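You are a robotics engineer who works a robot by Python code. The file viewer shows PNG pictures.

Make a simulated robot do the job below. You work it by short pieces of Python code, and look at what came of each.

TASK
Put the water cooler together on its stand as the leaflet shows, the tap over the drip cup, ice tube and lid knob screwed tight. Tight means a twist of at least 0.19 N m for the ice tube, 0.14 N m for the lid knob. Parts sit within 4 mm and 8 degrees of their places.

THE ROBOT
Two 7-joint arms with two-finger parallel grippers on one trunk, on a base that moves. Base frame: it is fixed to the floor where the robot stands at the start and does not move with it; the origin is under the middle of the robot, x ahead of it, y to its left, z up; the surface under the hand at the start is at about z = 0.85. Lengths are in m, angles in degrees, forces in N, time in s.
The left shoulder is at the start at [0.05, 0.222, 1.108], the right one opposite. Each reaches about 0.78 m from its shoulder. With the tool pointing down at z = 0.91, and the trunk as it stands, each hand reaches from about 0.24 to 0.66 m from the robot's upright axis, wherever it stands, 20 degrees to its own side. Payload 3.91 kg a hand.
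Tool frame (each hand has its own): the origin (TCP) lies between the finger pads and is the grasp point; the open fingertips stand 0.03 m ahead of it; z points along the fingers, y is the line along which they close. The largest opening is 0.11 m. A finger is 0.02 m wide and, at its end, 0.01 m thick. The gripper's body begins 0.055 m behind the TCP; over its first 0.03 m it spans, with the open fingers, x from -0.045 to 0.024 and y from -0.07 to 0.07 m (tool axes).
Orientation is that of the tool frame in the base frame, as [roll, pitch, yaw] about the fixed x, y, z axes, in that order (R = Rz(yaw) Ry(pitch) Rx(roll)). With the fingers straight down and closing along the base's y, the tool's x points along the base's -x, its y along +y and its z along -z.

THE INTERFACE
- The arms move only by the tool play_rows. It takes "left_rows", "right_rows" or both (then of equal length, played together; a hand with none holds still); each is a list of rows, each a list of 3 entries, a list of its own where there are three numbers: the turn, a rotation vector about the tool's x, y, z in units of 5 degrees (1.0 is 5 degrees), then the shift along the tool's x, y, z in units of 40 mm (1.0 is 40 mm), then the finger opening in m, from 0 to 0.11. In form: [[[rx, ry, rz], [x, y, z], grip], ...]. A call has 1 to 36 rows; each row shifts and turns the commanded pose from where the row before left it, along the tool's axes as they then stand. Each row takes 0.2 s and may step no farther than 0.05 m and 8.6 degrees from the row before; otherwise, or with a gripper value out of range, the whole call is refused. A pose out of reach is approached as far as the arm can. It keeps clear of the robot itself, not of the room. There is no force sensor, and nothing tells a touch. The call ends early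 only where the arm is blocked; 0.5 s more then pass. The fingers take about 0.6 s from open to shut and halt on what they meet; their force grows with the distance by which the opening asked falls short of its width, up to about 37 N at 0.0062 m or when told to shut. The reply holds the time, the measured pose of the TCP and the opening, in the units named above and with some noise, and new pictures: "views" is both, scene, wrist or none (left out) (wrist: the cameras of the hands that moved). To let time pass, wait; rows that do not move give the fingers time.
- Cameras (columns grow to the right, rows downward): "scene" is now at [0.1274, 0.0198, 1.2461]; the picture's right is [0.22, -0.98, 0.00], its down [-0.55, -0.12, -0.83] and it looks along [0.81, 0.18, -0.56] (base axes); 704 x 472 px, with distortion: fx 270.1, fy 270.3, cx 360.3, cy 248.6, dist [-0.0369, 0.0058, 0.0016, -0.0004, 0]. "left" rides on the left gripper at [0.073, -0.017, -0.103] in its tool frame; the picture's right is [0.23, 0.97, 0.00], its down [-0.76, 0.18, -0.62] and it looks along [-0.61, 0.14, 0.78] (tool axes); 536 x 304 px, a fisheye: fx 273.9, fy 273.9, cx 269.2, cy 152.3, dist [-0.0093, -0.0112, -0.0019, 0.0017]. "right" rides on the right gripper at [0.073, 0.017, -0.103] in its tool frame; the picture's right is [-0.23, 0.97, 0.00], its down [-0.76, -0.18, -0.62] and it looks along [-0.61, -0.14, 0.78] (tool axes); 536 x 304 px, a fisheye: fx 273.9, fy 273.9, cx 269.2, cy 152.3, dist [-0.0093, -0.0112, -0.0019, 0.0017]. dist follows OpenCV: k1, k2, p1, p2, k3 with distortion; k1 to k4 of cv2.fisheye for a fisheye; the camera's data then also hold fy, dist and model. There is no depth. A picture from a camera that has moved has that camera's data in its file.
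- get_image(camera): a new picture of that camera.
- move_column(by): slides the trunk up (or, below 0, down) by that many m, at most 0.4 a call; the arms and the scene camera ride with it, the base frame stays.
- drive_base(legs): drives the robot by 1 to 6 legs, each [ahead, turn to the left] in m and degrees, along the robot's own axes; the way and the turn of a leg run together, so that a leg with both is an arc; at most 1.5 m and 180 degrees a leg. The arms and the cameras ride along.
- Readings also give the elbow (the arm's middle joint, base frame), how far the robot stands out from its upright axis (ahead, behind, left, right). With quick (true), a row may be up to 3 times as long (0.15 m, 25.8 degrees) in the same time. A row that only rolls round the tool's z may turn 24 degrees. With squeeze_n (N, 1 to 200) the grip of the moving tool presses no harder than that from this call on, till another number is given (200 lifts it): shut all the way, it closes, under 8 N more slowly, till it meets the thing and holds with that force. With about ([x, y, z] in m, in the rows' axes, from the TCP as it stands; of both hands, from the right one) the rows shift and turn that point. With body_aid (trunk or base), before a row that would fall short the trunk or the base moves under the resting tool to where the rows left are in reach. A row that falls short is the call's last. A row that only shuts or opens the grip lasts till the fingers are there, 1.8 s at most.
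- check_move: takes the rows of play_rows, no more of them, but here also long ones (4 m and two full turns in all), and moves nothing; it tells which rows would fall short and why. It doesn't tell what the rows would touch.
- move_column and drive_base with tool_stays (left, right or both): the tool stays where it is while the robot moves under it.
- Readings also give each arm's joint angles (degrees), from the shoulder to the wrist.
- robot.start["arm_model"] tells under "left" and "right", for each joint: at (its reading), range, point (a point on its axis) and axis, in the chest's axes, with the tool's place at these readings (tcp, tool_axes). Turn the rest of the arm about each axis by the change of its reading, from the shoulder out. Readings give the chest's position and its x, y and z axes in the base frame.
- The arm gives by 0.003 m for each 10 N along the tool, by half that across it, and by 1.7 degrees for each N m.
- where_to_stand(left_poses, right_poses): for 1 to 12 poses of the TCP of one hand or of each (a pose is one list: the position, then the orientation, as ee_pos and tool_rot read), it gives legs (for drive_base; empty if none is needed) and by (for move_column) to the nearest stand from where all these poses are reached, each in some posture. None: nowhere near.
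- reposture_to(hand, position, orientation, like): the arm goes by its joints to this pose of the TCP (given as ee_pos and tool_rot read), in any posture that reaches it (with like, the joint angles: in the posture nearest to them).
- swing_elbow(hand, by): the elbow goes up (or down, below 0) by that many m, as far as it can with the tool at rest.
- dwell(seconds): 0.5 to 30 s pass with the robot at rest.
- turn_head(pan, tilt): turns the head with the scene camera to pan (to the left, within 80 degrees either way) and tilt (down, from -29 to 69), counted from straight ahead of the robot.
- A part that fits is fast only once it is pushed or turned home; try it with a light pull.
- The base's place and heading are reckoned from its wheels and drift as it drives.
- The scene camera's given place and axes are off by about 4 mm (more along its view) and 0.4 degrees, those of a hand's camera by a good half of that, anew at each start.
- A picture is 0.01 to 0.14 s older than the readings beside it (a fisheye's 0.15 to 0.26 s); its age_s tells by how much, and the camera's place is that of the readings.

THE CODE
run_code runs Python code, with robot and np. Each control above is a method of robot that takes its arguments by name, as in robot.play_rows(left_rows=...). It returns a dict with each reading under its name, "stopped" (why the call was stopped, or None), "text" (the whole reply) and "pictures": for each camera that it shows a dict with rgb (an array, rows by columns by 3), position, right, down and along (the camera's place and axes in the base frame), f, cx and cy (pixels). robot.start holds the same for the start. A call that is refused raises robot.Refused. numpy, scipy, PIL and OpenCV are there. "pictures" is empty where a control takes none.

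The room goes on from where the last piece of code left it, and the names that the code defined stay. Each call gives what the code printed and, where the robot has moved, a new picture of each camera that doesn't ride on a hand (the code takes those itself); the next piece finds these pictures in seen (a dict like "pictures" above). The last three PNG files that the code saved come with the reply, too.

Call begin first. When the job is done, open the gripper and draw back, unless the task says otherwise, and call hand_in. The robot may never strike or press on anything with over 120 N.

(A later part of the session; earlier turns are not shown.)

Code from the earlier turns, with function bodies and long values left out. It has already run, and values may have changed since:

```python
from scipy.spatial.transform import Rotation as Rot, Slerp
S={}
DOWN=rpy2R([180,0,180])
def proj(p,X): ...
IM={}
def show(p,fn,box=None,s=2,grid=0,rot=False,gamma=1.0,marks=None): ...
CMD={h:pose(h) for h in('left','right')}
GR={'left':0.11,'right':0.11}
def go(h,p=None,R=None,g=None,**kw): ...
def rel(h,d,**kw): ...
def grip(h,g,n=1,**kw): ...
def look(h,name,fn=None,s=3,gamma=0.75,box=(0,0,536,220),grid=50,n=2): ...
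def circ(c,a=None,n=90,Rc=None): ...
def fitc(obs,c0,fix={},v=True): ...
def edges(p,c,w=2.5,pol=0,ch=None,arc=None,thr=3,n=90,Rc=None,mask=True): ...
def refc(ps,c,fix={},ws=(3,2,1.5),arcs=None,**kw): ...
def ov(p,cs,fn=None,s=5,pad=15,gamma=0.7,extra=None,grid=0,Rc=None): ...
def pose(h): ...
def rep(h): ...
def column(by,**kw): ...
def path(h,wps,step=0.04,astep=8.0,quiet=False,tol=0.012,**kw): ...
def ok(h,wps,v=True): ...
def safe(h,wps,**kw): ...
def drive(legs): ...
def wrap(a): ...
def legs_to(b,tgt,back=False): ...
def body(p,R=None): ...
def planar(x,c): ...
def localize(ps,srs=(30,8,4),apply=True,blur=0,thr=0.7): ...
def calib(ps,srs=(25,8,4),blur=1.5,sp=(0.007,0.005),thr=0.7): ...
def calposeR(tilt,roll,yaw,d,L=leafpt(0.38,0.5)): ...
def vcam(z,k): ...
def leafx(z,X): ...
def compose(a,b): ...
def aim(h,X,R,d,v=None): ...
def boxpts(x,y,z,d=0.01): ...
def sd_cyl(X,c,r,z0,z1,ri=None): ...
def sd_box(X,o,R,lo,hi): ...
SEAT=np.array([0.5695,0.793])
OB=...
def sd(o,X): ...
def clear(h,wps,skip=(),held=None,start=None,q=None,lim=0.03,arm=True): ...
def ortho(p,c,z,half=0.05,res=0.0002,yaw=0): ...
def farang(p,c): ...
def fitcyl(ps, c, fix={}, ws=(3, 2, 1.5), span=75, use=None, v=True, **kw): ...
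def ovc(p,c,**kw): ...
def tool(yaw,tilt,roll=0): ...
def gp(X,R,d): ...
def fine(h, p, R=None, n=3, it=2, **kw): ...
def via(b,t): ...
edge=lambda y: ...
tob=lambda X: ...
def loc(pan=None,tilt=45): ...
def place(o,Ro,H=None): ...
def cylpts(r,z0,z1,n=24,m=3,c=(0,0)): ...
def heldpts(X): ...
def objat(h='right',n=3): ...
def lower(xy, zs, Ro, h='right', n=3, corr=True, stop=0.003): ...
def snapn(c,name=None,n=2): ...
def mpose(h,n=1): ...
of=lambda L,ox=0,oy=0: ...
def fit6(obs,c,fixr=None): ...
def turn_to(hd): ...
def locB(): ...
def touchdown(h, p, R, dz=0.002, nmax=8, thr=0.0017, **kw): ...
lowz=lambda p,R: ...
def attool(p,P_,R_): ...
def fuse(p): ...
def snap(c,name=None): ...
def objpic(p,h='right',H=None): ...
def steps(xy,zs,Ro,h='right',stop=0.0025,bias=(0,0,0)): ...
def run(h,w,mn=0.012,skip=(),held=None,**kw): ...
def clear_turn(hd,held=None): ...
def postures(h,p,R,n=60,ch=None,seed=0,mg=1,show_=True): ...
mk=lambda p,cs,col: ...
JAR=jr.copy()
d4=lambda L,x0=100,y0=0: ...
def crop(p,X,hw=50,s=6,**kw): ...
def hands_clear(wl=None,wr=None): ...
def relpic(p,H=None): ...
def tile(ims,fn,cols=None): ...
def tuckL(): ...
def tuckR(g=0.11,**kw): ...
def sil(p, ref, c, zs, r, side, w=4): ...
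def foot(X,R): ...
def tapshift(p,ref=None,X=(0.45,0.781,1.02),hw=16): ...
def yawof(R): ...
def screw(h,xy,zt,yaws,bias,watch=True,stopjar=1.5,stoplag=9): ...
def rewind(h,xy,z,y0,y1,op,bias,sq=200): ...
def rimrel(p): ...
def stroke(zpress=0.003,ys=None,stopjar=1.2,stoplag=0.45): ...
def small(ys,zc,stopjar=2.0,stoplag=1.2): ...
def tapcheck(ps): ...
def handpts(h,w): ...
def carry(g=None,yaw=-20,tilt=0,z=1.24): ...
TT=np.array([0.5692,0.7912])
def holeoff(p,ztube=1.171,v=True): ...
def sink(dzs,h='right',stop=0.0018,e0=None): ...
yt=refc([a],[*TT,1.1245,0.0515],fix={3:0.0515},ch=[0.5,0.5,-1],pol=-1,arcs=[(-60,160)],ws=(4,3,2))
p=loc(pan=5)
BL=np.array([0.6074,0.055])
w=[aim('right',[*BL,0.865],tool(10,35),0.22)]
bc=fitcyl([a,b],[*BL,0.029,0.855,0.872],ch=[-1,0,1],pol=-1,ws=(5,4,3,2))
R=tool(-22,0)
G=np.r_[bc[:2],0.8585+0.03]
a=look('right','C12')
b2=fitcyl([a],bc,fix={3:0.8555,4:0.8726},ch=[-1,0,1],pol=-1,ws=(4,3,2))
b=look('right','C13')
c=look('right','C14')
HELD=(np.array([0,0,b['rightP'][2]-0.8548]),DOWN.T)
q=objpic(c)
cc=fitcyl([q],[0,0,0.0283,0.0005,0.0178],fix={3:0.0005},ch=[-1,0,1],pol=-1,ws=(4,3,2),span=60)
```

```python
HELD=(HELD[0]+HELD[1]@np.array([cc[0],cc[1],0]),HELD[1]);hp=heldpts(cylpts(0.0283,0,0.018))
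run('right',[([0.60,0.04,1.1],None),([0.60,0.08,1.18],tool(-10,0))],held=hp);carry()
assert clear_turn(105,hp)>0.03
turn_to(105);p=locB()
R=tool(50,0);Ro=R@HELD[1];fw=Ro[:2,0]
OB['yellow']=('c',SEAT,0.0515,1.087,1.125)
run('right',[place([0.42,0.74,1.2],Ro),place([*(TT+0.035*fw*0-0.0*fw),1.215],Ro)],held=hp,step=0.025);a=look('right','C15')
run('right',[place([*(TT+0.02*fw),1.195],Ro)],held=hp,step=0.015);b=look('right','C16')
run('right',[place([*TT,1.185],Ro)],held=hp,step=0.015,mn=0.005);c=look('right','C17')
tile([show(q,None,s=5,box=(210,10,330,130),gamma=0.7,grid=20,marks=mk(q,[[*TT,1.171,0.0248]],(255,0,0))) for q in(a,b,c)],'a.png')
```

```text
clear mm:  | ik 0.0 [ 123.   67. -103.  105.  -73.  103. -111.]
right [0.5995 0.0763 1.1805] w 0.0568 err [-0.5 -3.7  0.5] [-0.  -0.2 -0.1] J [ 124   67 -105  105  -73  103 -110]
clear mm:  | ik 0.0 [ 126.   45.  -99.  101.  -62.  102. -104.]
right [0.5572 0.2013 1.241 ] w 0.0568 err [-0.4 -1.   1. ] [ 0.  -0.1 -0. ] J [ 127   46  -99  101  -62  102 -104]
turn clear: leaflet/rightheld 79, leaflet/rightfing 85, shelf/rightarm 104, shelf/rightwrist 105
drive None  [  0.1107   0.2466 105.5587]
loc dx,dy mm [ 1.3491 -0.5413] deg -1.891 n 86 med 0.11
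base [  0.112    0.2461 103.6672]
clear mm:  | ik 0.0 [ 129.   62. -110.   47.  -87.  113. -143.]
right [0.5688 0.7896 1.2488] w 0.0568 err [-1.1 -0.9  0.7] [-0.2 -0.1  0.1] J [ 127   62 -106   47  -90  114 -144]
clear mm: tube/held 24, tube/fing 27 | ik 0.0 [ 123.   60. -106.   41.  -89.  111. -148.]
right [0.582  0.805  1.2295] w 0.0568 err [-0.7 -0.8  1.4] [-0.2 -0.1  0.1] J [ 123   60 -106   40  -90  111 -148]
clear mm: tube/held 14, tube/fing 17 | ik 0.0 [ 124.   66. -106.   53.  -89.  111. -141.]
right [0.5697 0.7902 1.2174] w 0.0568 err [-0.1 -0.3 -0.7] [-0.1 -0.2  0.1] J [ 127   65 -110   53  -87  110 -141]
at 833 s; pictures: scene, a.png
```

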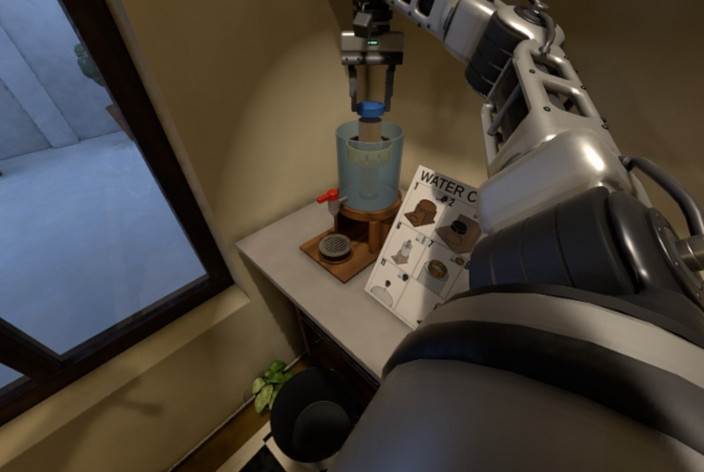

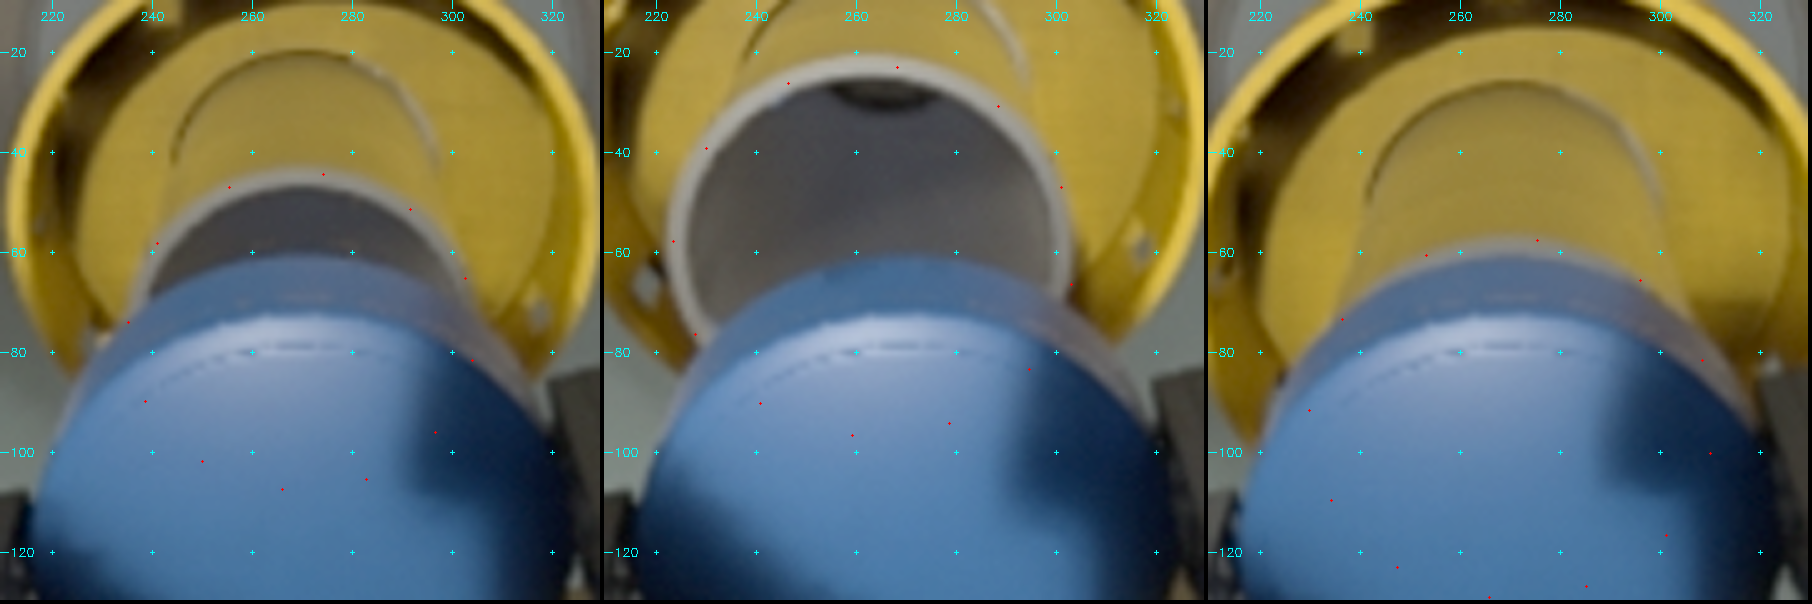

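```python
pts=[[(236,71),(246,52.5),(270,43),(293,52),(302.5,65)],[(222,58),(230,36),(263,20.3),(293,33.5),(303.3,58),(227,77)],[(270,56.8),(250,61.5),(290,62.3)]]
E=[]
for q,uv in zip((a,b,c),pts):
    t=fitc([(q,uv)],[*TT,1.171,0.025],fix={2:1.171,3:0.025});E.append(np.r_[t[:2],t[:2]-(q['rightP']-q['cmd'][0])[:2]])
E=np.array(E);print(E)
tgc=(E[:,2:]*[[1],[1],[2]]).sum(0)/4
go('right',*place([*tgc,1.176],Ro),quiet=True)
p=sink([0.002,0.002,0.002,0.002,0.003,0.003,0.003,0.002,0.002,0.002],stop=0.003)
q=objpic(p);show(q,'b.png',s=5,box=(190,10,350,180),gamma=0.7,marks=mk(q,[[0,0,0.0005,0.028],[0,0,0.0172,0.028]],(255,0,0)))
```

```text
circle [0.5691 0.7912 1.171  0.025 ] med px 0.4 n 5
circle [0.5687 0.7901 1.171  0.025 ] med px 0.21 n 6
circle [0.5697 0.7908 1.171  0.025 ] med px 0.14 n 3
[[0.5691 0.7912 0.5699 0.7912]
 [0.5687 0.7901 0.5693 0.7907]
 [0.5697 0.7908 0.5695 0.7905]]
obj z 1.1746 err [-0.3  0.8  0.5] [-0.2 -0.1  0. ] w 0.0568
obj z 1.1722 err [1.4 2.2 0. ] [-0.2 -0.   0. ] w 0.0568
obj z 1.1721 err [1.3 2.1 1.9] [-0.  0.  0.] w 0.0568
obj z 1.1715 err [0.6 1.8 3.4] [0.1 0.  0.1] w 0.0568
held up
at 838 s; pictures: scene, b.png
```

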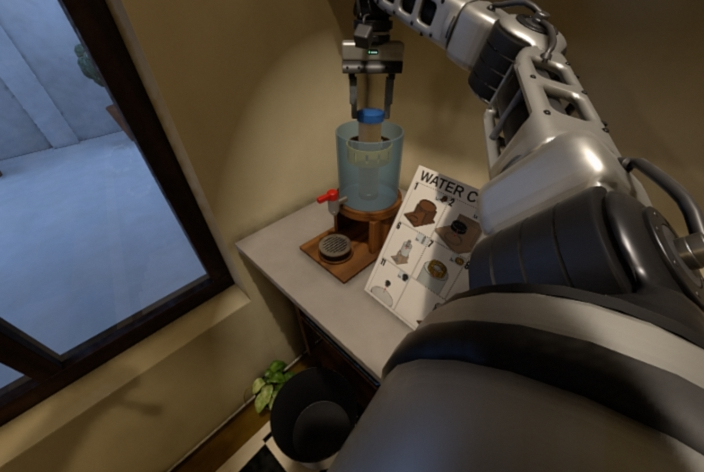

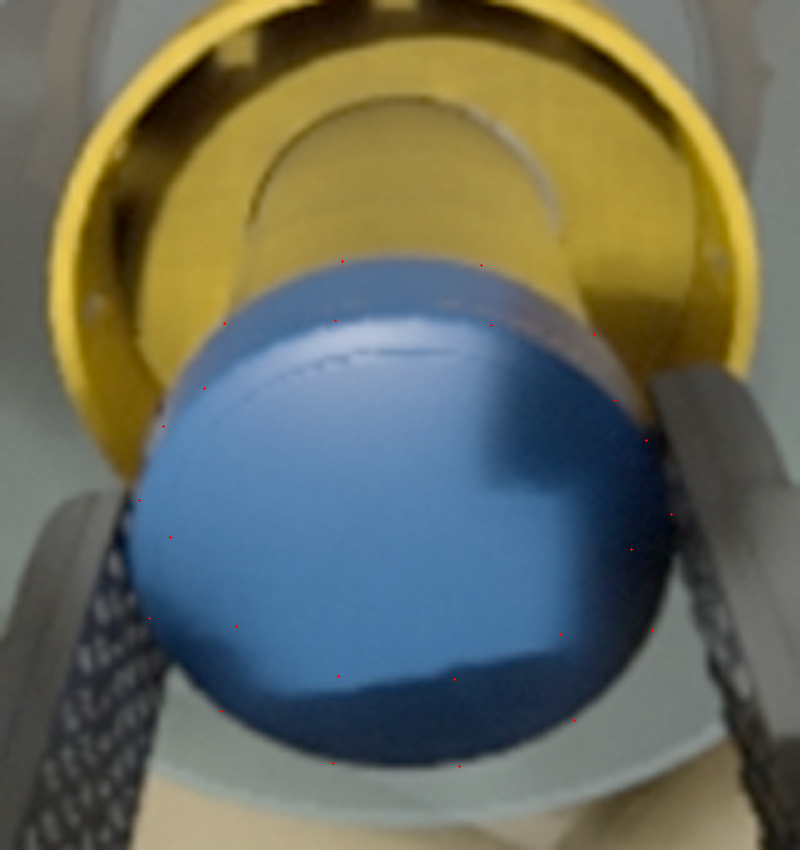

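```python
def jaroff(p,z=1.1488):
    q=objpic(p);zo=(p['rightP']+p['rightR']@HELD[0])[2];c=np.array([0,0,z-zo,0.0753])
    for w in(4,2.5,1.5):
        E=np.vstack([edges(q,c,w,arc=a,n=40,mask=False) for a in[(-35,35),(110,150),(210,250)]]);c=fitc([(q,E)],c,fix={3:0.0753},v=False)
    return c,q,E
c_,q,E=jaroff(p);print(c_)
for side in(1,-1): print(sil(q,q,[0,0,0],np.linspace(-0.06,-0.025,10),0.0248,side,w=3))
show(q,'a.png',s=4,box=(100,0,440,200),gamma=0.7,marks=[(E,(255,0,0)),(proj(q,circ(c_)),(0,255,0)),(proj(q,np.vstack([circ([0,0,z,0.0248],n=24) for z in(-0.081,-0.04)])),(0,0,255))])
```

```text
[-0.0001  0.0002 -0.0236  0.0753]
(np.float64(0.0012299376044713345), array([0.2233, 0.9747, 0.    ]))
(np.float64(-0.0005839981124200819), array([0.2233, 0.9747, 0.    ]))
at 838 s; pictures: a.png
```

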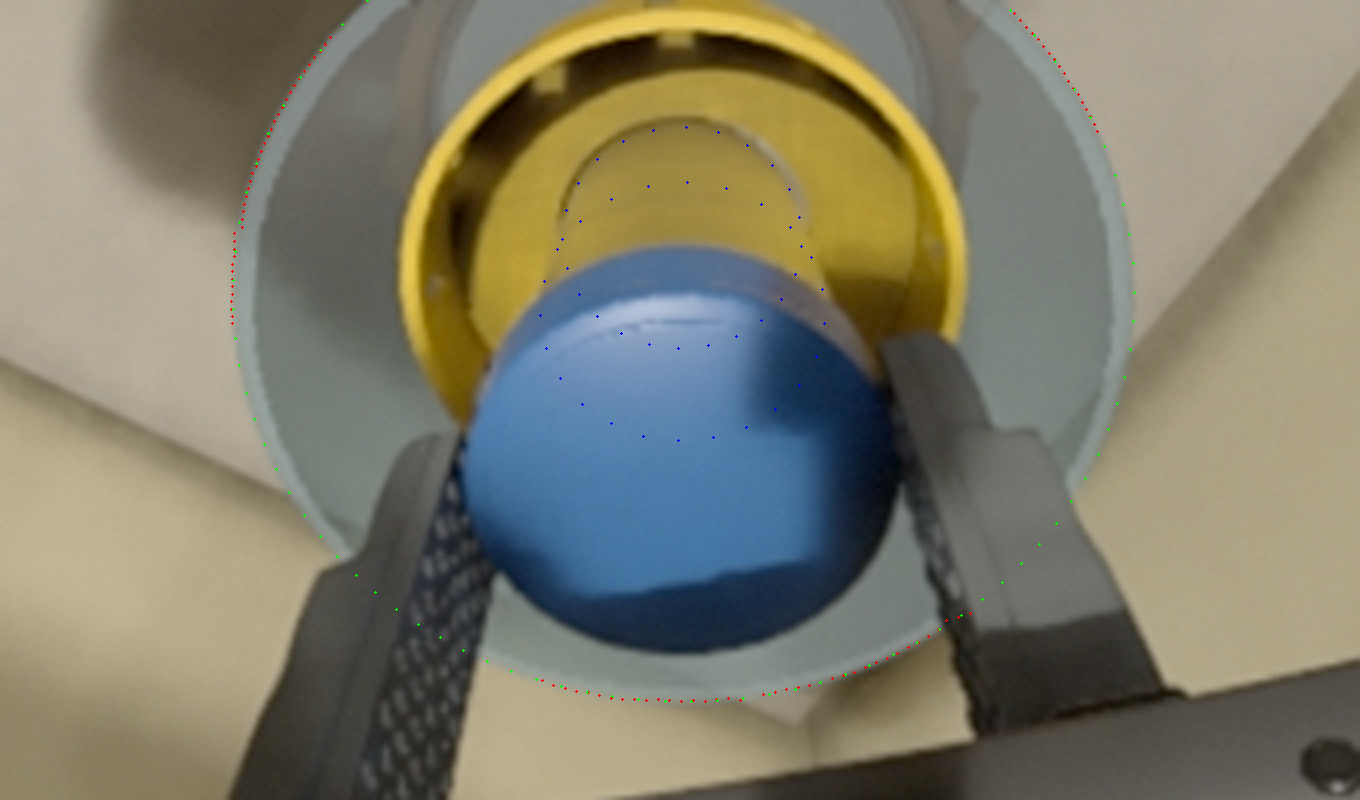

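```python
rel('right',[0,0,0.0015],quiet=True)
P0=CMD['right'][0].copy()
def wiggle(P0,offs,Ro,thr=0.0008,h='right',zref=None):
    z0=snapn(h,None,1)[h+'P'][2] if zref is None else zref
    for o in offs:
        go(h,P0+Ro@np.r_[np.array(o)/1000,0],quiet=True);p=snapn(h,None,1)
        print(o,'dz',round((p[h+'P'][2]-z0)*1000,1),'push',round((p[h+'P'][2]-P0[2])*1000,1),'rim',np.round(jaroff(p)[0][:3]*1000,1))
        if z0-p[h+'P'][2]>thr: return o
o=wiggle(P0,[(0,0.7),(0,1.4),(-1,0.7),(-1.5,0),(-1,-0.7),(0,-0.7),(1,-0.3),(1.5,0.5),(1,1.2)],Ro,thr=0.0012)
```

```text
(0, 0.7) dz -0.2 push -0.2 rim [  1.2  -0.1 -21. ]
(0, 1.4) dz -0.4 push -0.4 rim [  1.2  -0.1 -20.9]
(-1, 0.7) dz 0.0 push -0.0 rim [  1.1  -0.1 -21. ]
(-1.5, 0) dz 0.0 push -0.0 rim [  1.3   0.2 -21.1]
(-1, -0.7) dz -0.1 push -0.1 rim [  1.4   0.3 -21.1]
(0, -0.7) dz -0.5 push -0.5 rim [  1.4   0.3 -21.1]
(1, -0.3) dz 0.6 push 0.6 rim [  1.2   0.1 -21. ]
(1.5, 0.5) dz 0.2 push 0.2 rim [  1.2   0.  -20.6]
(1, 1.2) dz 0.1 push 0.1 rim [  1.2   0.  -20.6]
at 848 s; pictures: scene
```

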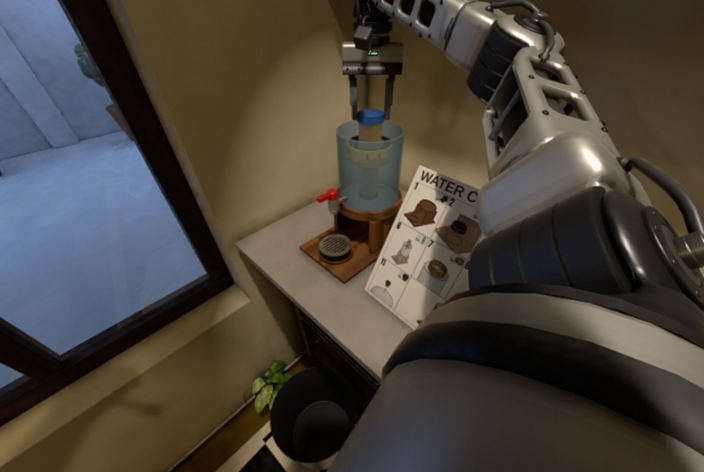

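```python
import inspect
print(P0, CMD['right'], mpose('right'), HELD, GR)
```

```text
[0.5702 0.79   1.2026] (array([0.5699, 0.7916, 1.2026]), array([[-0.6428, -0.766 , -0.    ],
       [-0.766 ,  0.6428,  0.    ],
       [ 0.    ,  0.    , -1.    ]])) (array([0.5712, 0.7918, 1.203 ]), array([[-0.6419, -0.7668, -0.0031],
       [-0.7668,  0.6419, -0.0065],
       [ 0.007 , -0.0017, -1.    ]])) (array([-0.0001,  0.0009,  0.0331]), array([[-1.,  0.,  0.],
       [ 0.,  1.,  0.],
       [ 0.,  0., -1.]])) {'left': 0.11, 'right': 0}
at 848 s; pictures: scene
```

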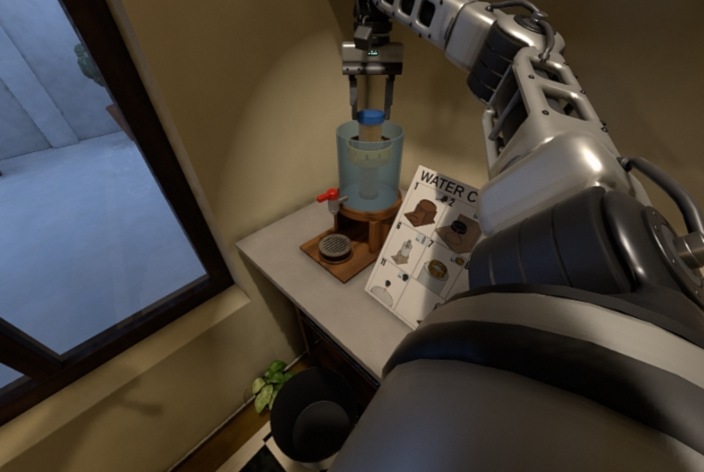

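```python
go('right',P0+np.array([0,0.0005,0]),quiet=True)
p=sink([0.002]*8,stop=0.004)
print(jaroff(p)[0])
show(p,'a.png',s=3,gamma=0.75,box=(0,0,536,304),grid=50)
```

```text
obj z 1.1679 err [-0.8 -0.9  0.4] [-0.2 -0.1  0.1] w 0.0568
obj z 1.1655 err [-0.4 -0.5  0. ] [-0.2 -0.1  0.1] w 0.0568
obj z 1.1628 err [-0.6 -0.1 -0.7] [-0.2 -0.2  0.1] w 0.0568
obj z 1.1609 err [-1.1 -0.7 -0.5] [-0.2 -0.2  0.1] w 0.0568
obj z 1.1608 err [-1.  -0.7  1.4] [-0.1 -0.2  0. ] w 0.0568
obj z 1.1610 err [-1.1  0.3  3.5] [ 0.2 -0.4  0. ] w 0.0568
obj z 1.1610 err [-1.1  0.3  5.5] [ 0.1 -0.4  0. ] w 0.0568
held up
[ 0.0013  0.     -0.0124  0.0753]
at 856 s; pictures: scene, a.png
```

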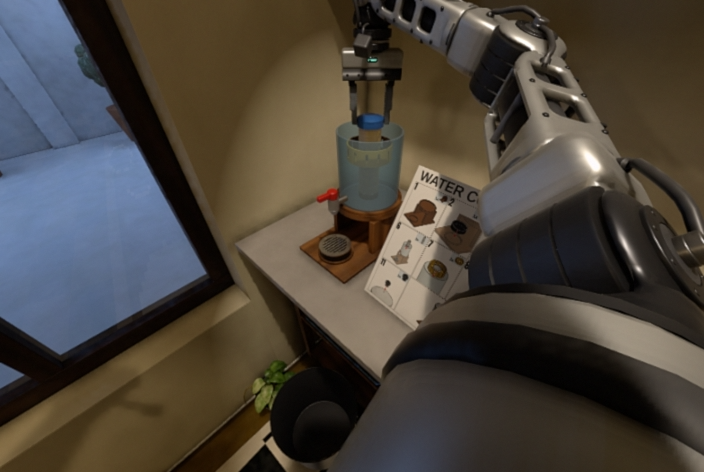

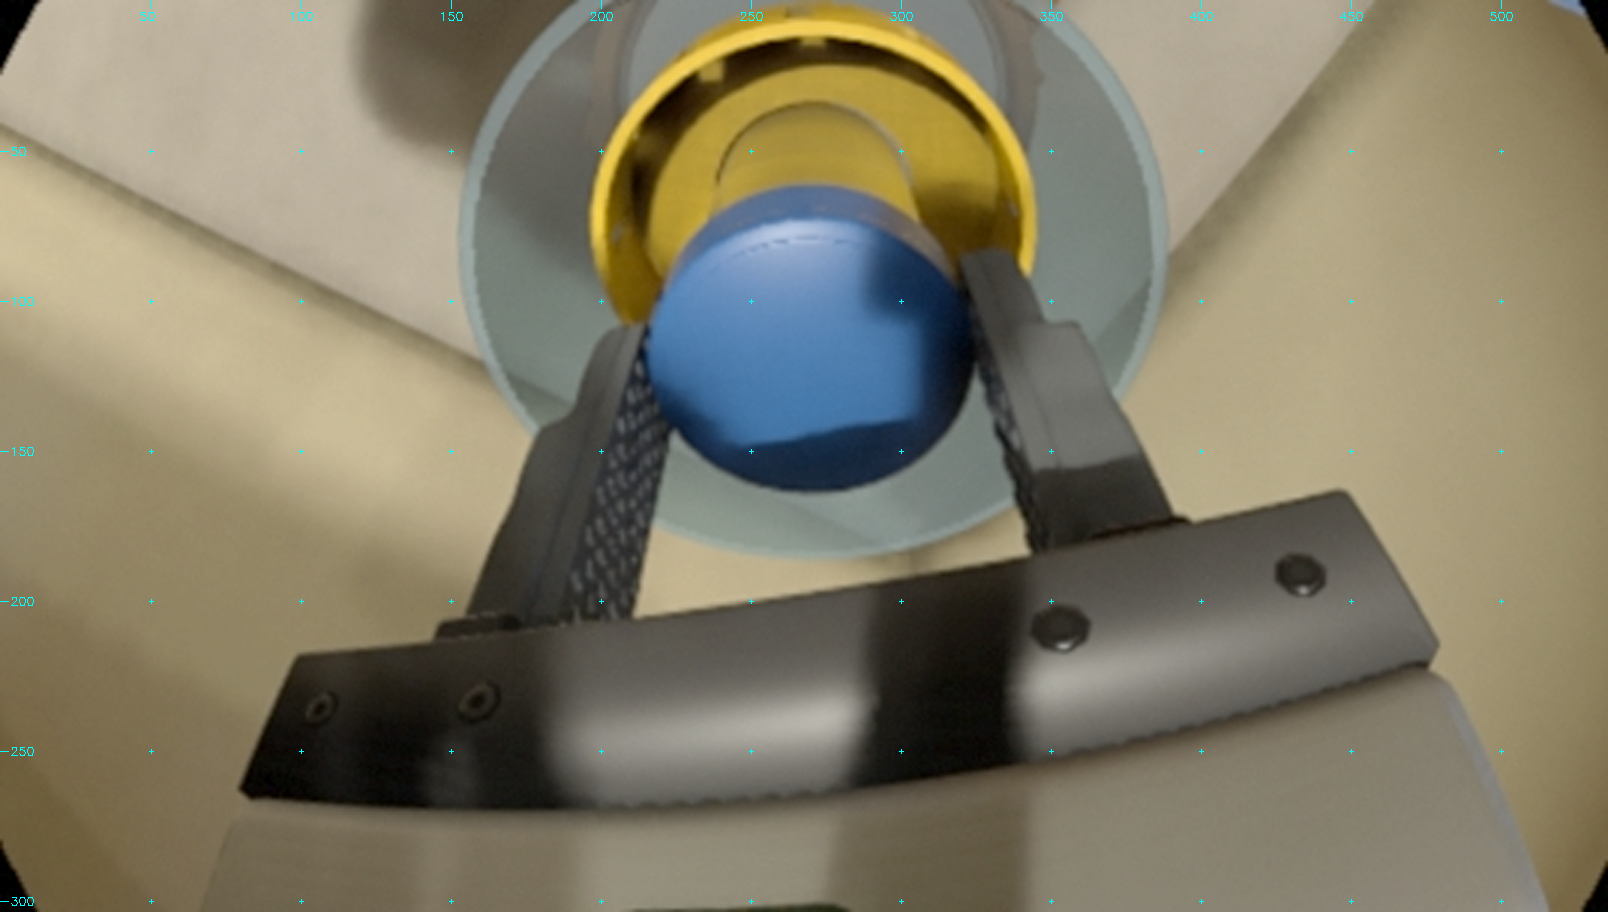

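```python
e0=np.array([0.0012,0.0005,0.0003])
for k in range(3):
    p=sink([0.002],stop=0.02,e0=e0);print(np.round(jaroff(p)[0]*1000,1))
show(p,'a.png',s=3,gamma=0.75,box=(100,0,436,220),grid=50)
```

```text
obj z 1.1612 err [-2.2 -0.3  7.4] [ 0.2 -0.3  0.1] w 0.0568
[  1.8  -0.5 -12.8  75.3]
obj z 1.1618 err [-1.8 -0.8 10. ] [ 0.3 -0.3  0.1] w 0.0568
[  1.7  -0.5 -12.8  75.3]
clock: 859.7
left_ee_pos: [-0.1944, 0.5024, 1.241]
left_tool_rot: [180.0, 25.2, -74.3]
left_gripper_width: 0.1101
left_joint angles: [118.0, 62.0, -73.7, 133.1, 104.1, -102.8, 72.7]
left_elbow: [-0.4038, 0.2962, 1.3095]
right_ee_pos: [0.5386, 0.8089, 1.1951]
right_tool_rot: [179.9, 0.7, -127.9]
right_gripper_width: 0.0568
right_joint angles: [124.5, 68.2, -109.9, 56.9, -86.7, 106.7, -139.3]
right_elbow: [0.5334, 0.5313, 1.2964]
right joints allow a turn about the tool's z of: [310.0, -30.0]
trun
Traceback (most recent call last):
  File "code120", line 5, in sink
    rel(h,[0,0,-dz],step=0.006,quiet=True);p=snapn(h,None,1);e=p[h+'P']-CMD[h][0]-e0;o=p[h+'P']+p[h+'R']@HELD[0]
    ~~~^^^^^^^^^^^^^^^^^^^^^^^^^^^^^^^^^^^
  File "code3", line 33, in rel
    def rel(h,d,**kw): return go(h,CMD[h][0]+np.array(d,float),**kw)
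                              ~~^^^^^^^^^^^^^^^^^^^^^^^^^^^^^^^^^^^^
  File "code3", line 32, in go
    return path(h,[(CMD[h][0] if p is None else p,R,g)],**kw)
  File "code24", line 12, in path
    if np.linalg.norm(pose(h)[0]-p)>tol: print(r['text'][:500]);raise RuntimeError('off')
                                                                ^^^^^^^^^^^^^^^^^^^^^^^^^
RuntimeError: off
at 860 s; pictures: scene
```

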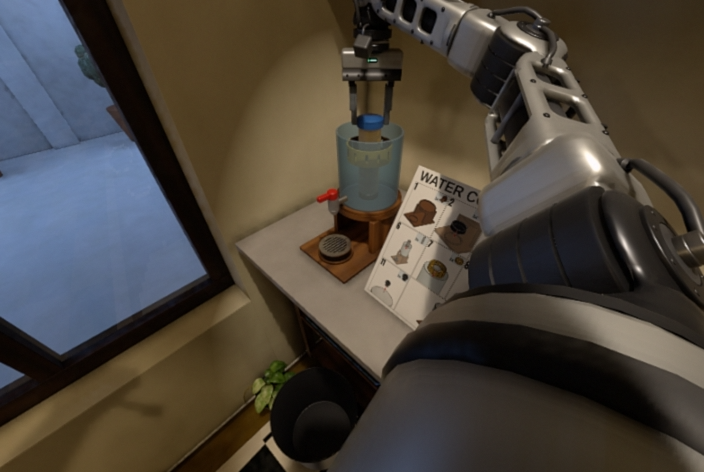

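```python
print(S['text'] if 'text' in S else list(S.keys())); print(CMD['right'][0],pose('right')[0])
```

```text
['stopped', 'clock', 'left_ee_pos', 'left_tool_rot', 'left_gripper_width', 'left_joint angles', 'left_elbow', 'right_ee_pos', 'right_tool_rot', 'right_gripper_width', 'right_joint angles', 'right_elbow', 'trunk travel left (down, up)', 'robot x, y, heading', 'stands out', 'chest position', 'chest axes', 'head pan, tilt', 'arm_model', "left joints allow a turn about the tool's z of", 'taken', "right joints allow a turn about the tool's z of", 'left hand out of reach, approached as far as the arm can', 'stopped in leg 3']
[0.5702 0.7905 1.1826] [0.569  0.7906 1.1951]
at 860 s; pictures: none, as the robot has not moved
```

```python
go('right',[0.5700,0.7905,1.1936],quiet=True,step=0.006)
p=snapn('right',None,1);print(p['rightP']-CMD['right'][0],np.round(jaroff(p)[0]*1000,1))
for dz in [0.001,0.001]:
    rel('right',[0,0,dz],quiet=True);p=snapn('right',None,1);print(CMD['right'][0][2],np.round((p['rightP']-CMD['right'][0])*1000,1),np.round(jaroff(p)[0]*1000,1))
show(p,'a.png',s=3,gamma=0.75,box=(100,0,436,220),grid=50)
```

```text
[-0.0004  0.0005  0.0005] [  2.   -0.6 -12.4  75.3]
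1.1945999999999999 [-0.6 -0.   0.3] [  2.   -0.7 -12.3  75.3]
1.1955999999999998 [-0.5 -0.5 -1.5] [  2.1  -0.8 -12.3  75.3]
at 863 s; pictures: scene, a.png
```

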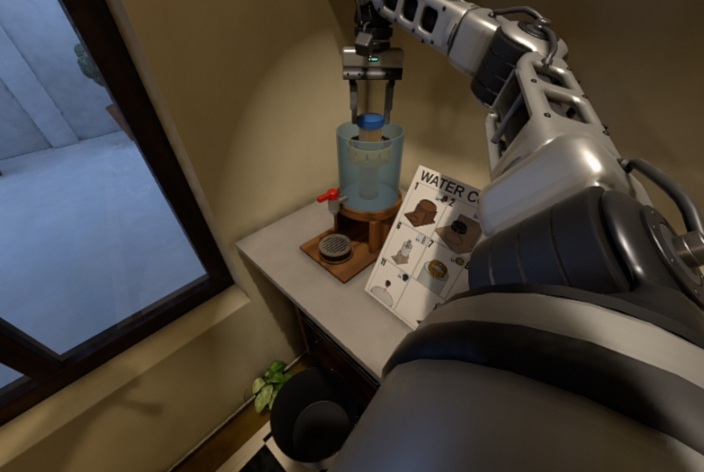

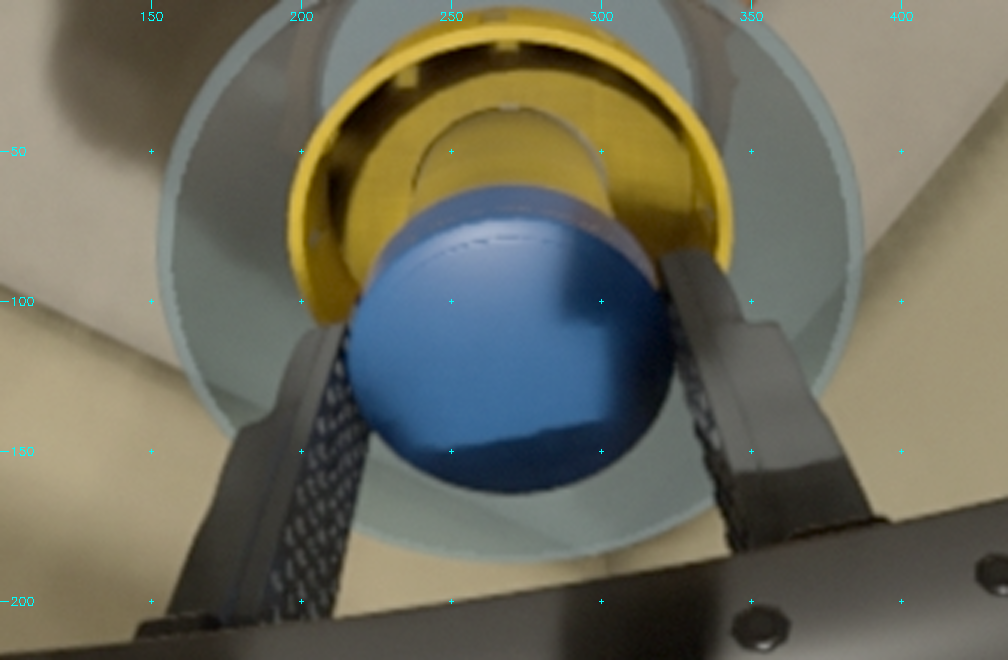

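```python
for dz in [0.001,0.001]:
    rel('right',[0,0,dz],quiet=True);p=snapn('right',None,1);print(CMD['right'][0][2],np.round((p['rightP']-CMD['right'][0])*1000,1),np.round(jaroff(p)[0]*1000,1))
pu=p
go('right',[0.5700,0.7905,1.1936],quiet=True,step=0.006)
p=snapn('right',None,1);print(p['rightP']-CMD['right'][0],np.round(jaroff(p)[0]*1000,1))
show(pu,'a.png',s=3,gamma=0.75,box=(0,0,536,220),grid=50);show(p,'b.png',s=3,gamma=0.75,box=(0,0,536,220),grid=50)
```

```text
1.1965999999999997 [ 1.   0.  -2.2] [  2.1  -0.9 -12.3  75.3]
1.1975999999999996 [ 1.2 -0.  -3.1] [  2.1  -0.8 -12.3  75.3]
[-0.0005 -0.0004  0.0011] [  2.1  -0.9 -12.3  75.3]
at 865 s; pictures: scene, a.png, b.png
```

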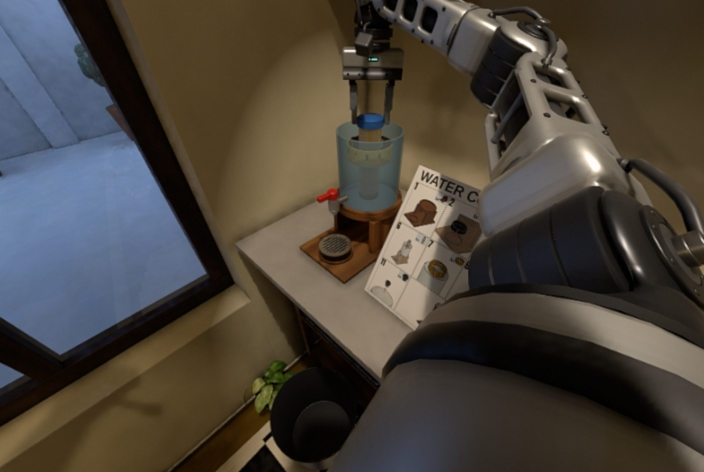

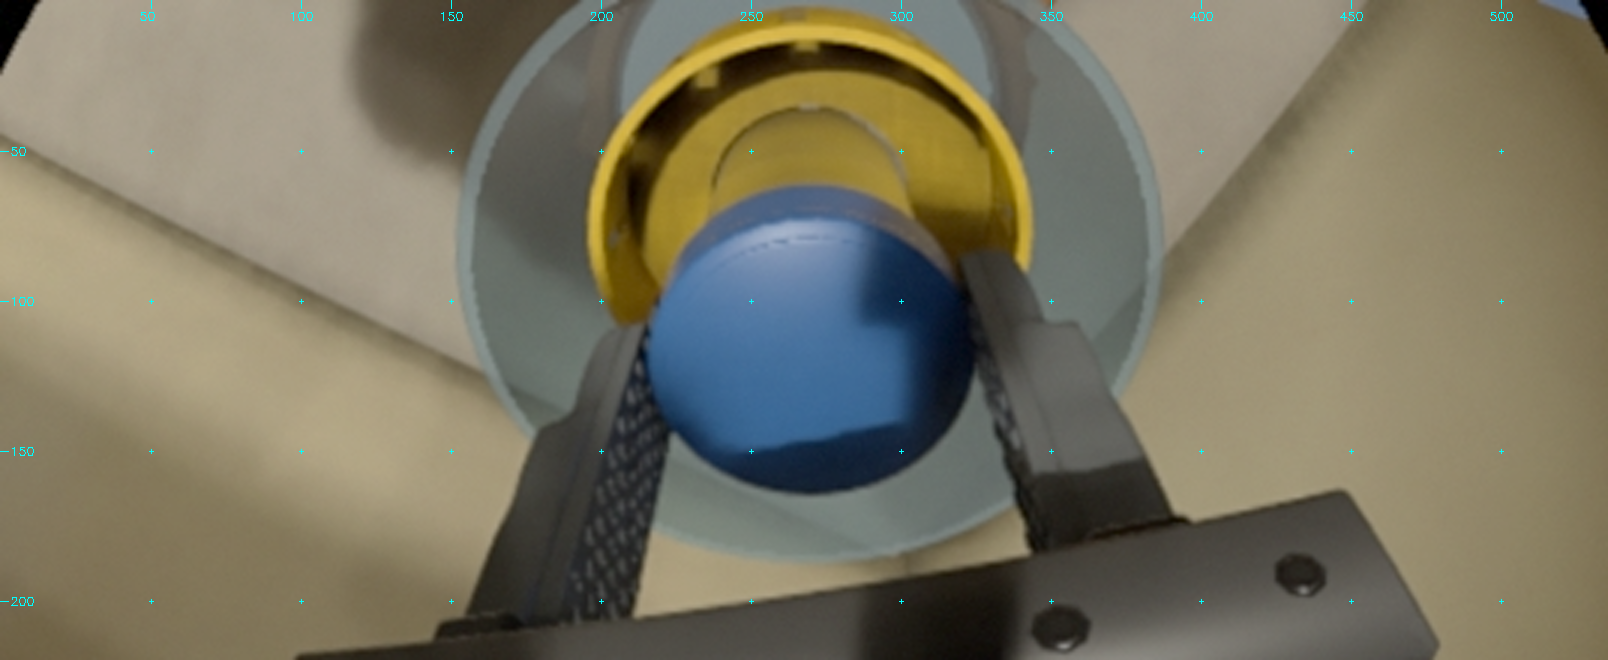

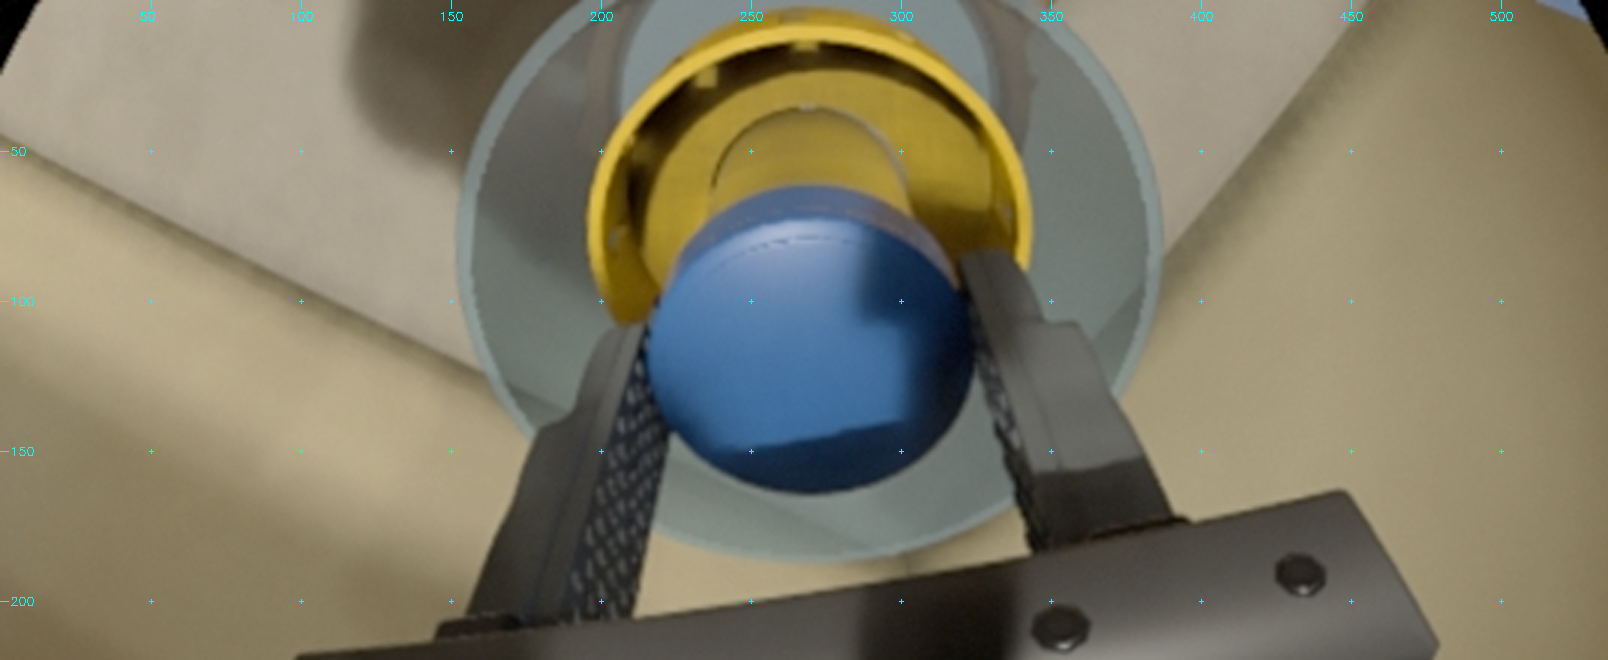

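```python
grip('right',0.08,squeeze_n=200)
rel('right',[0,0,0.06])
print(OB.keys())
for k,v in OB.items(): print(k,v)
a=look('right','capon1');show(a,'a.png',s=3,gamma=0.75,box=(0,0,536,220),grid=50)
```

```text
grip right 0.0796
right [0.5698 0.7918 1.2527] w 0.0796 err [-0.2  1.3 -0.9] [-0.   0.1  0.1] J [ 128   61 -108   45  -88  114 -144]
dict_keys(['table', 'tray', 'leaflet', 'leafback', 'shelf', 'wall', 'wallL', 'plate', 'legs', 'seat', 'gasket', 'lid', 'knob', 'cup', 'jar', 'tap', 'holder', 'lever', 'tube', 'yellow'])
table ('b', array([0.2645, 1.0187, 0.85  ]), array([[ 0.9957, -0.0924,  0.    ],
       [ 0.0924,  0.9957,  0.    ],
       [ 0.    ,  0.    ,  1.    ]]), (0, -1.32, -0.04), (0.62, 0.05, 0))
tray ('b', array([0.389, 0.178, 0.85 ]), array([[ 0.9957, -0.0924,  0.    ],
       [ 0.0924,  0.9957,  0.    ],
       [ 0.    ,  0.    ,  1.    ]]), (-0.005, -0.47, -0.01), (0.44, 0.005, 0.005))
leaflet ('b', array([0.5776, 0.6376, 1.1185]), array([[ 0.0564, -0.499 ,  0.8647],
       [-0.9981, -0.0481,  0.0374],
       [ 0.0229, -0.8652, -0.5008]]), (-0.012, 0, -0.002), (0.412, 0.315, 0.004))
leafback ('b', array([0.45 , 0.225, 0.85 ]), array([[ 0.9985, -0.0541,  0.    ],
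       [ 0.0541,  0.9985,  0.    ],
       [ 0.    ,  0.    ,  1.    ]]), (0.06, 0, 0), (0.18, 0.42, 0.09))
shelf ('b', array([0.6348, 1.0731, 1.496 ]), array([[ 0.9957, -0.0924,  0.    ],
       [ 0.0924,  0.9957,  0.    ],
       [ 0.    ,  0.    ,  1.    ]]), (0, -1.35, 0), (0.3, 0, 0.3))
wall ('b', array([0.885, 0.938, 0.   ]), array([[ 0.9957, -0.0924,  0.    ],
       [ 0.0924,  0.9957,  0.    ],
       [ 0.    ,  0.    ,  1.    ]]), (0, -2, 0), (1, 2, 3))
wallL ('b', array([0.046, 1.009, 0.   ]), array([[ 0.9957, -0.0924,  0.    ],
       [ 0.0924,  0.9957,  0.    ],
       [ 0.    ,  0.    ,  1.    ]]), (-2, 0, 0), (2, 1, 3))
plate ('b', array([0.5695, 0.793 , 0.85  ]), array([[ 0.9977, -0.068 ,  0.    ],
       [ 0.068 ,  0.9977,  0.    ],
       [ 0.    ,  0.    ,  1.    ]]), (-0.174, -0.089, 0), (0.09, 0.089, 0.0155))
legs ('b', array([0.5695, 0.793 , 0.85  ]), array([[ 0.9977, -0.068 ,  0.    ],
       [ 0.068 ,  0.9977,  0.    ],
       [ 0.    ,  0.    ,  1.    ]]), (-0.058, -0.076, 0), (0.06, 0.076, 0.114))
seat ('c', array([0.5695, 0.793 ]), 0.0865, 0.962, 0.987)
gasket ('c', (0.7286, 0.0023), 0.08, 0.85, 0.872, 0.069)
lid ('c', (0.4753, 0.1061), 0.081, 0.85, 0.9)
knob ('c', (0.785, -0.175), 0.018, 0.85, 0.89)
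cup ('c', array([0.4504, 0.7851]), 0.041, 0.85, 0.894)
jar ('c', array([0.5695, 0.793 ]), 0.0755, 0.98, 1.149, 0.071)
tap ('c', array([0.4567, 0.7818]), 0.013, 0.975, 1.042)
holder ('c', array([ 0.5897, -0.0255]), 0.011, 0.85, 0.881)
lever ('b', array([0.4567, 0.7818, 1.027 ]), array([[ 0.9977, -0.068 ,  0.    ],
       [ 0.068 ,  0.9977,  0.    ],
       [ 0.    ,  0.    ,  1.    ]]), (-0.042, -0.006, 0), (0, 0.006, 0.014))
tube ('c', array([0.5695, 0.793 ]), 0.025, 0.98, 1.171)
yellow ('c', array([0.5695, 0.793 ]), 0.0515, 1.087, 1.125)
at 868 s; pictures: scene, a.png
```

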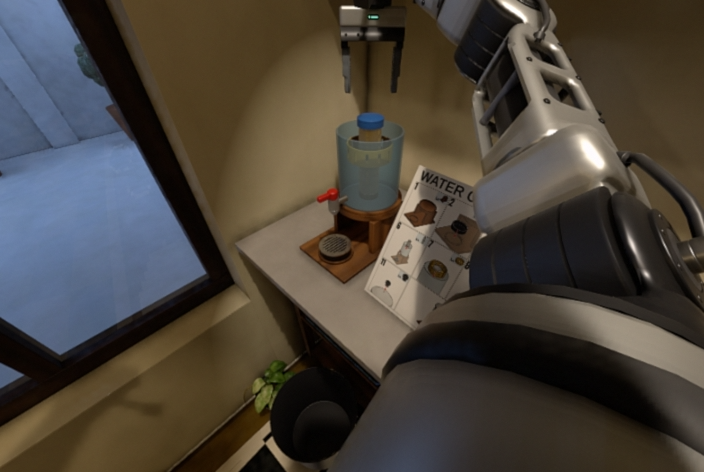

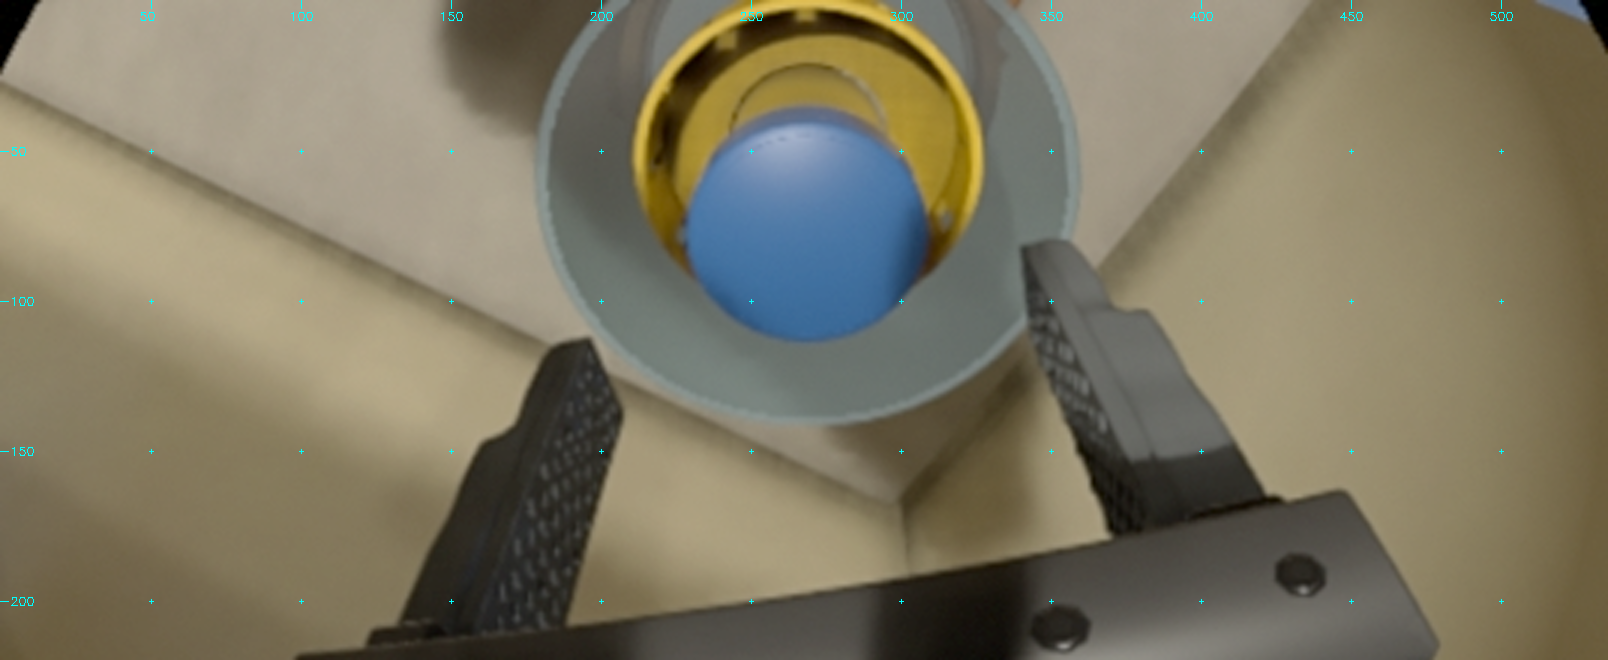

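```python
OB['cap']=('c',np.array([0.5692,0.7912]),0.0285,1.16,1.18)
run('right',[([0.47,0.775,1.25],tool(10,0)),([0.44,0.77,1.2],tool(4,0))]);t1=look('right','t1')
run('right',[([0.40,0.775,1.15],tool(4,8))]);t2=look('right','t2')
tapcheck([t1,t2])
w=[aim('right',[0.569,0.791,1.16],tool(40,75),0.26)]
print(w[0][0]);clear('right',w);print(ok('right',w))
tile([crop(t1,[0.46,0.785,0.97],70,5),crop(t2,[0.46,0.785,0.97],70,5)],'a.png',2)
```

```text
clear mm:  | ik 0.0 [ 127.   67. -109.   82.  -78.  107.  -66.]
right [0.4406 0.7699 1.2012] w 0.0796 err [ 0.6 -0.1  1.2] [-0.2  0.2  0.3] J [ 125   67 -107   81  -79  107  -66]
clear mm:  | ik 0.0 [ 120.   63. -110.   89.  -84.  101.  -57.]
right [0.3998 0.7755 1.1509] w 0.0796 err [-0.2  0.5  0.9] [-0.1  0.1  0.2] J [ 121   63 -112   89  -83  101  -57]
circle [0.448  0.7846 0.8938 0.041 ] med px 0.13 n 45
circle [0.4579 0.7917 1.0405 0.0115] med px 0.22 n 90
circle [0.5702 0.7927 0.9871 0.0862] med px 0.17 n 71
  cup dir 3.76 tap dir 0.47
circle [0.4478 0.7844 0.8938 0.041 ] med px 0.07 n 90
circle [0.4582 0.7913 1.0405 0.0115] med px 0.23 n 90
circle [0.5701 0.793  0.9871 0.0862] med px 0.3 n 69
  cup dir 4.05 tap dir 0.88
[0.4593 0.7039 1.1842]
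clear mm:  | ik 0.0055 [ 144.   77. -146.  139. -153.  114.  -71.]
True
at 872 s; pictures: scene, a.png
```

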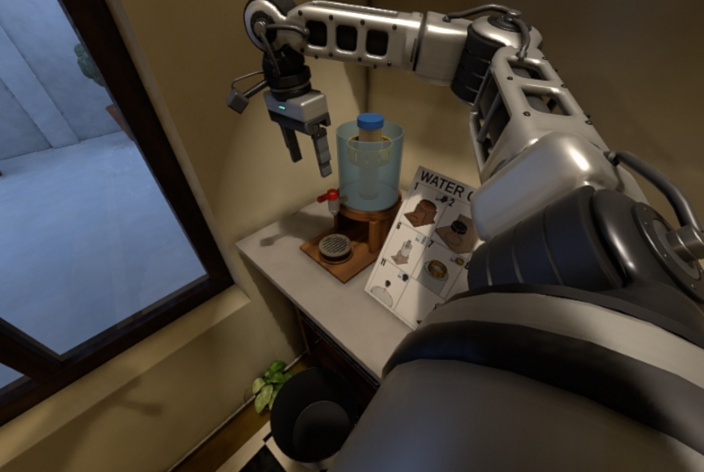

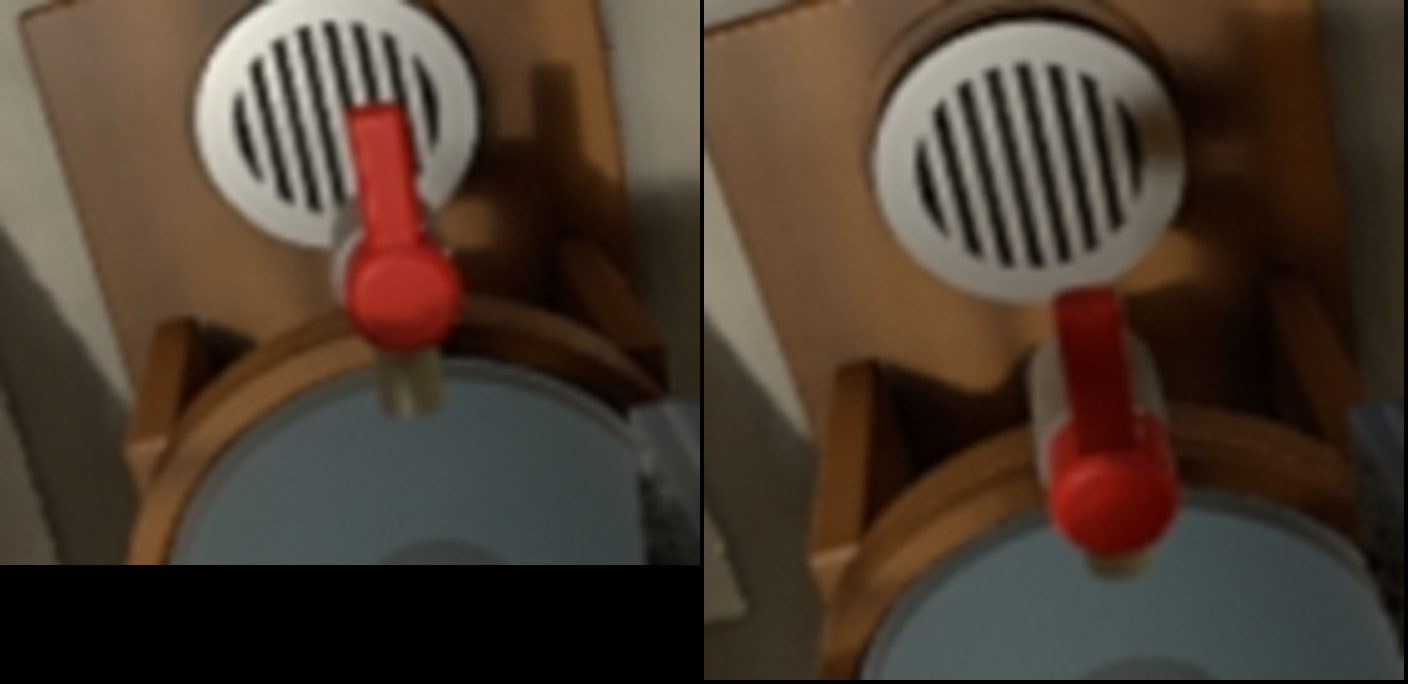

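```python
w=[([0.42,0.74,1.2],tool(25,35)),aim('right',[0.569,0.791,1.15],tool(40,62),0.26)]
run('right',w)
s1=look('right','capside')
cb=refc([s1],[0.5692,0.7912,1.161,0.0283],fix={0:0.5692,1:0.7912},ws=(4,3,2),arcs=[(150,290)],ch=[-1,0,1])
im=crop(s1,[0.569,0.791,1.14],110,6)
tile([im],'a.png',1)
j=refc([s1,IM['capon1']],JAR,ws=(3,2,1.5));print(j)
```

```text
clear mm:  | ik 0.0 [ 137.   81. -124.  134. -138.  114.  -82.]
right [0.4661 0.7105 1.2061] w 0.0796 err [-0.1  0.8  1. ] [ 0.1 -0.2  0.3] J [ 134   82 -121  134 -138  114  -83]
circle [0.5692 0.7912 1.16   0.0254] med px 0.09 n 90
circle [0.5678 0.7912 1.1504 0.0738] med px 0.33 n 108
[0.5678 0.7912 1.1504 0.0738]
at 874 s; pictures: scene, a.png
```

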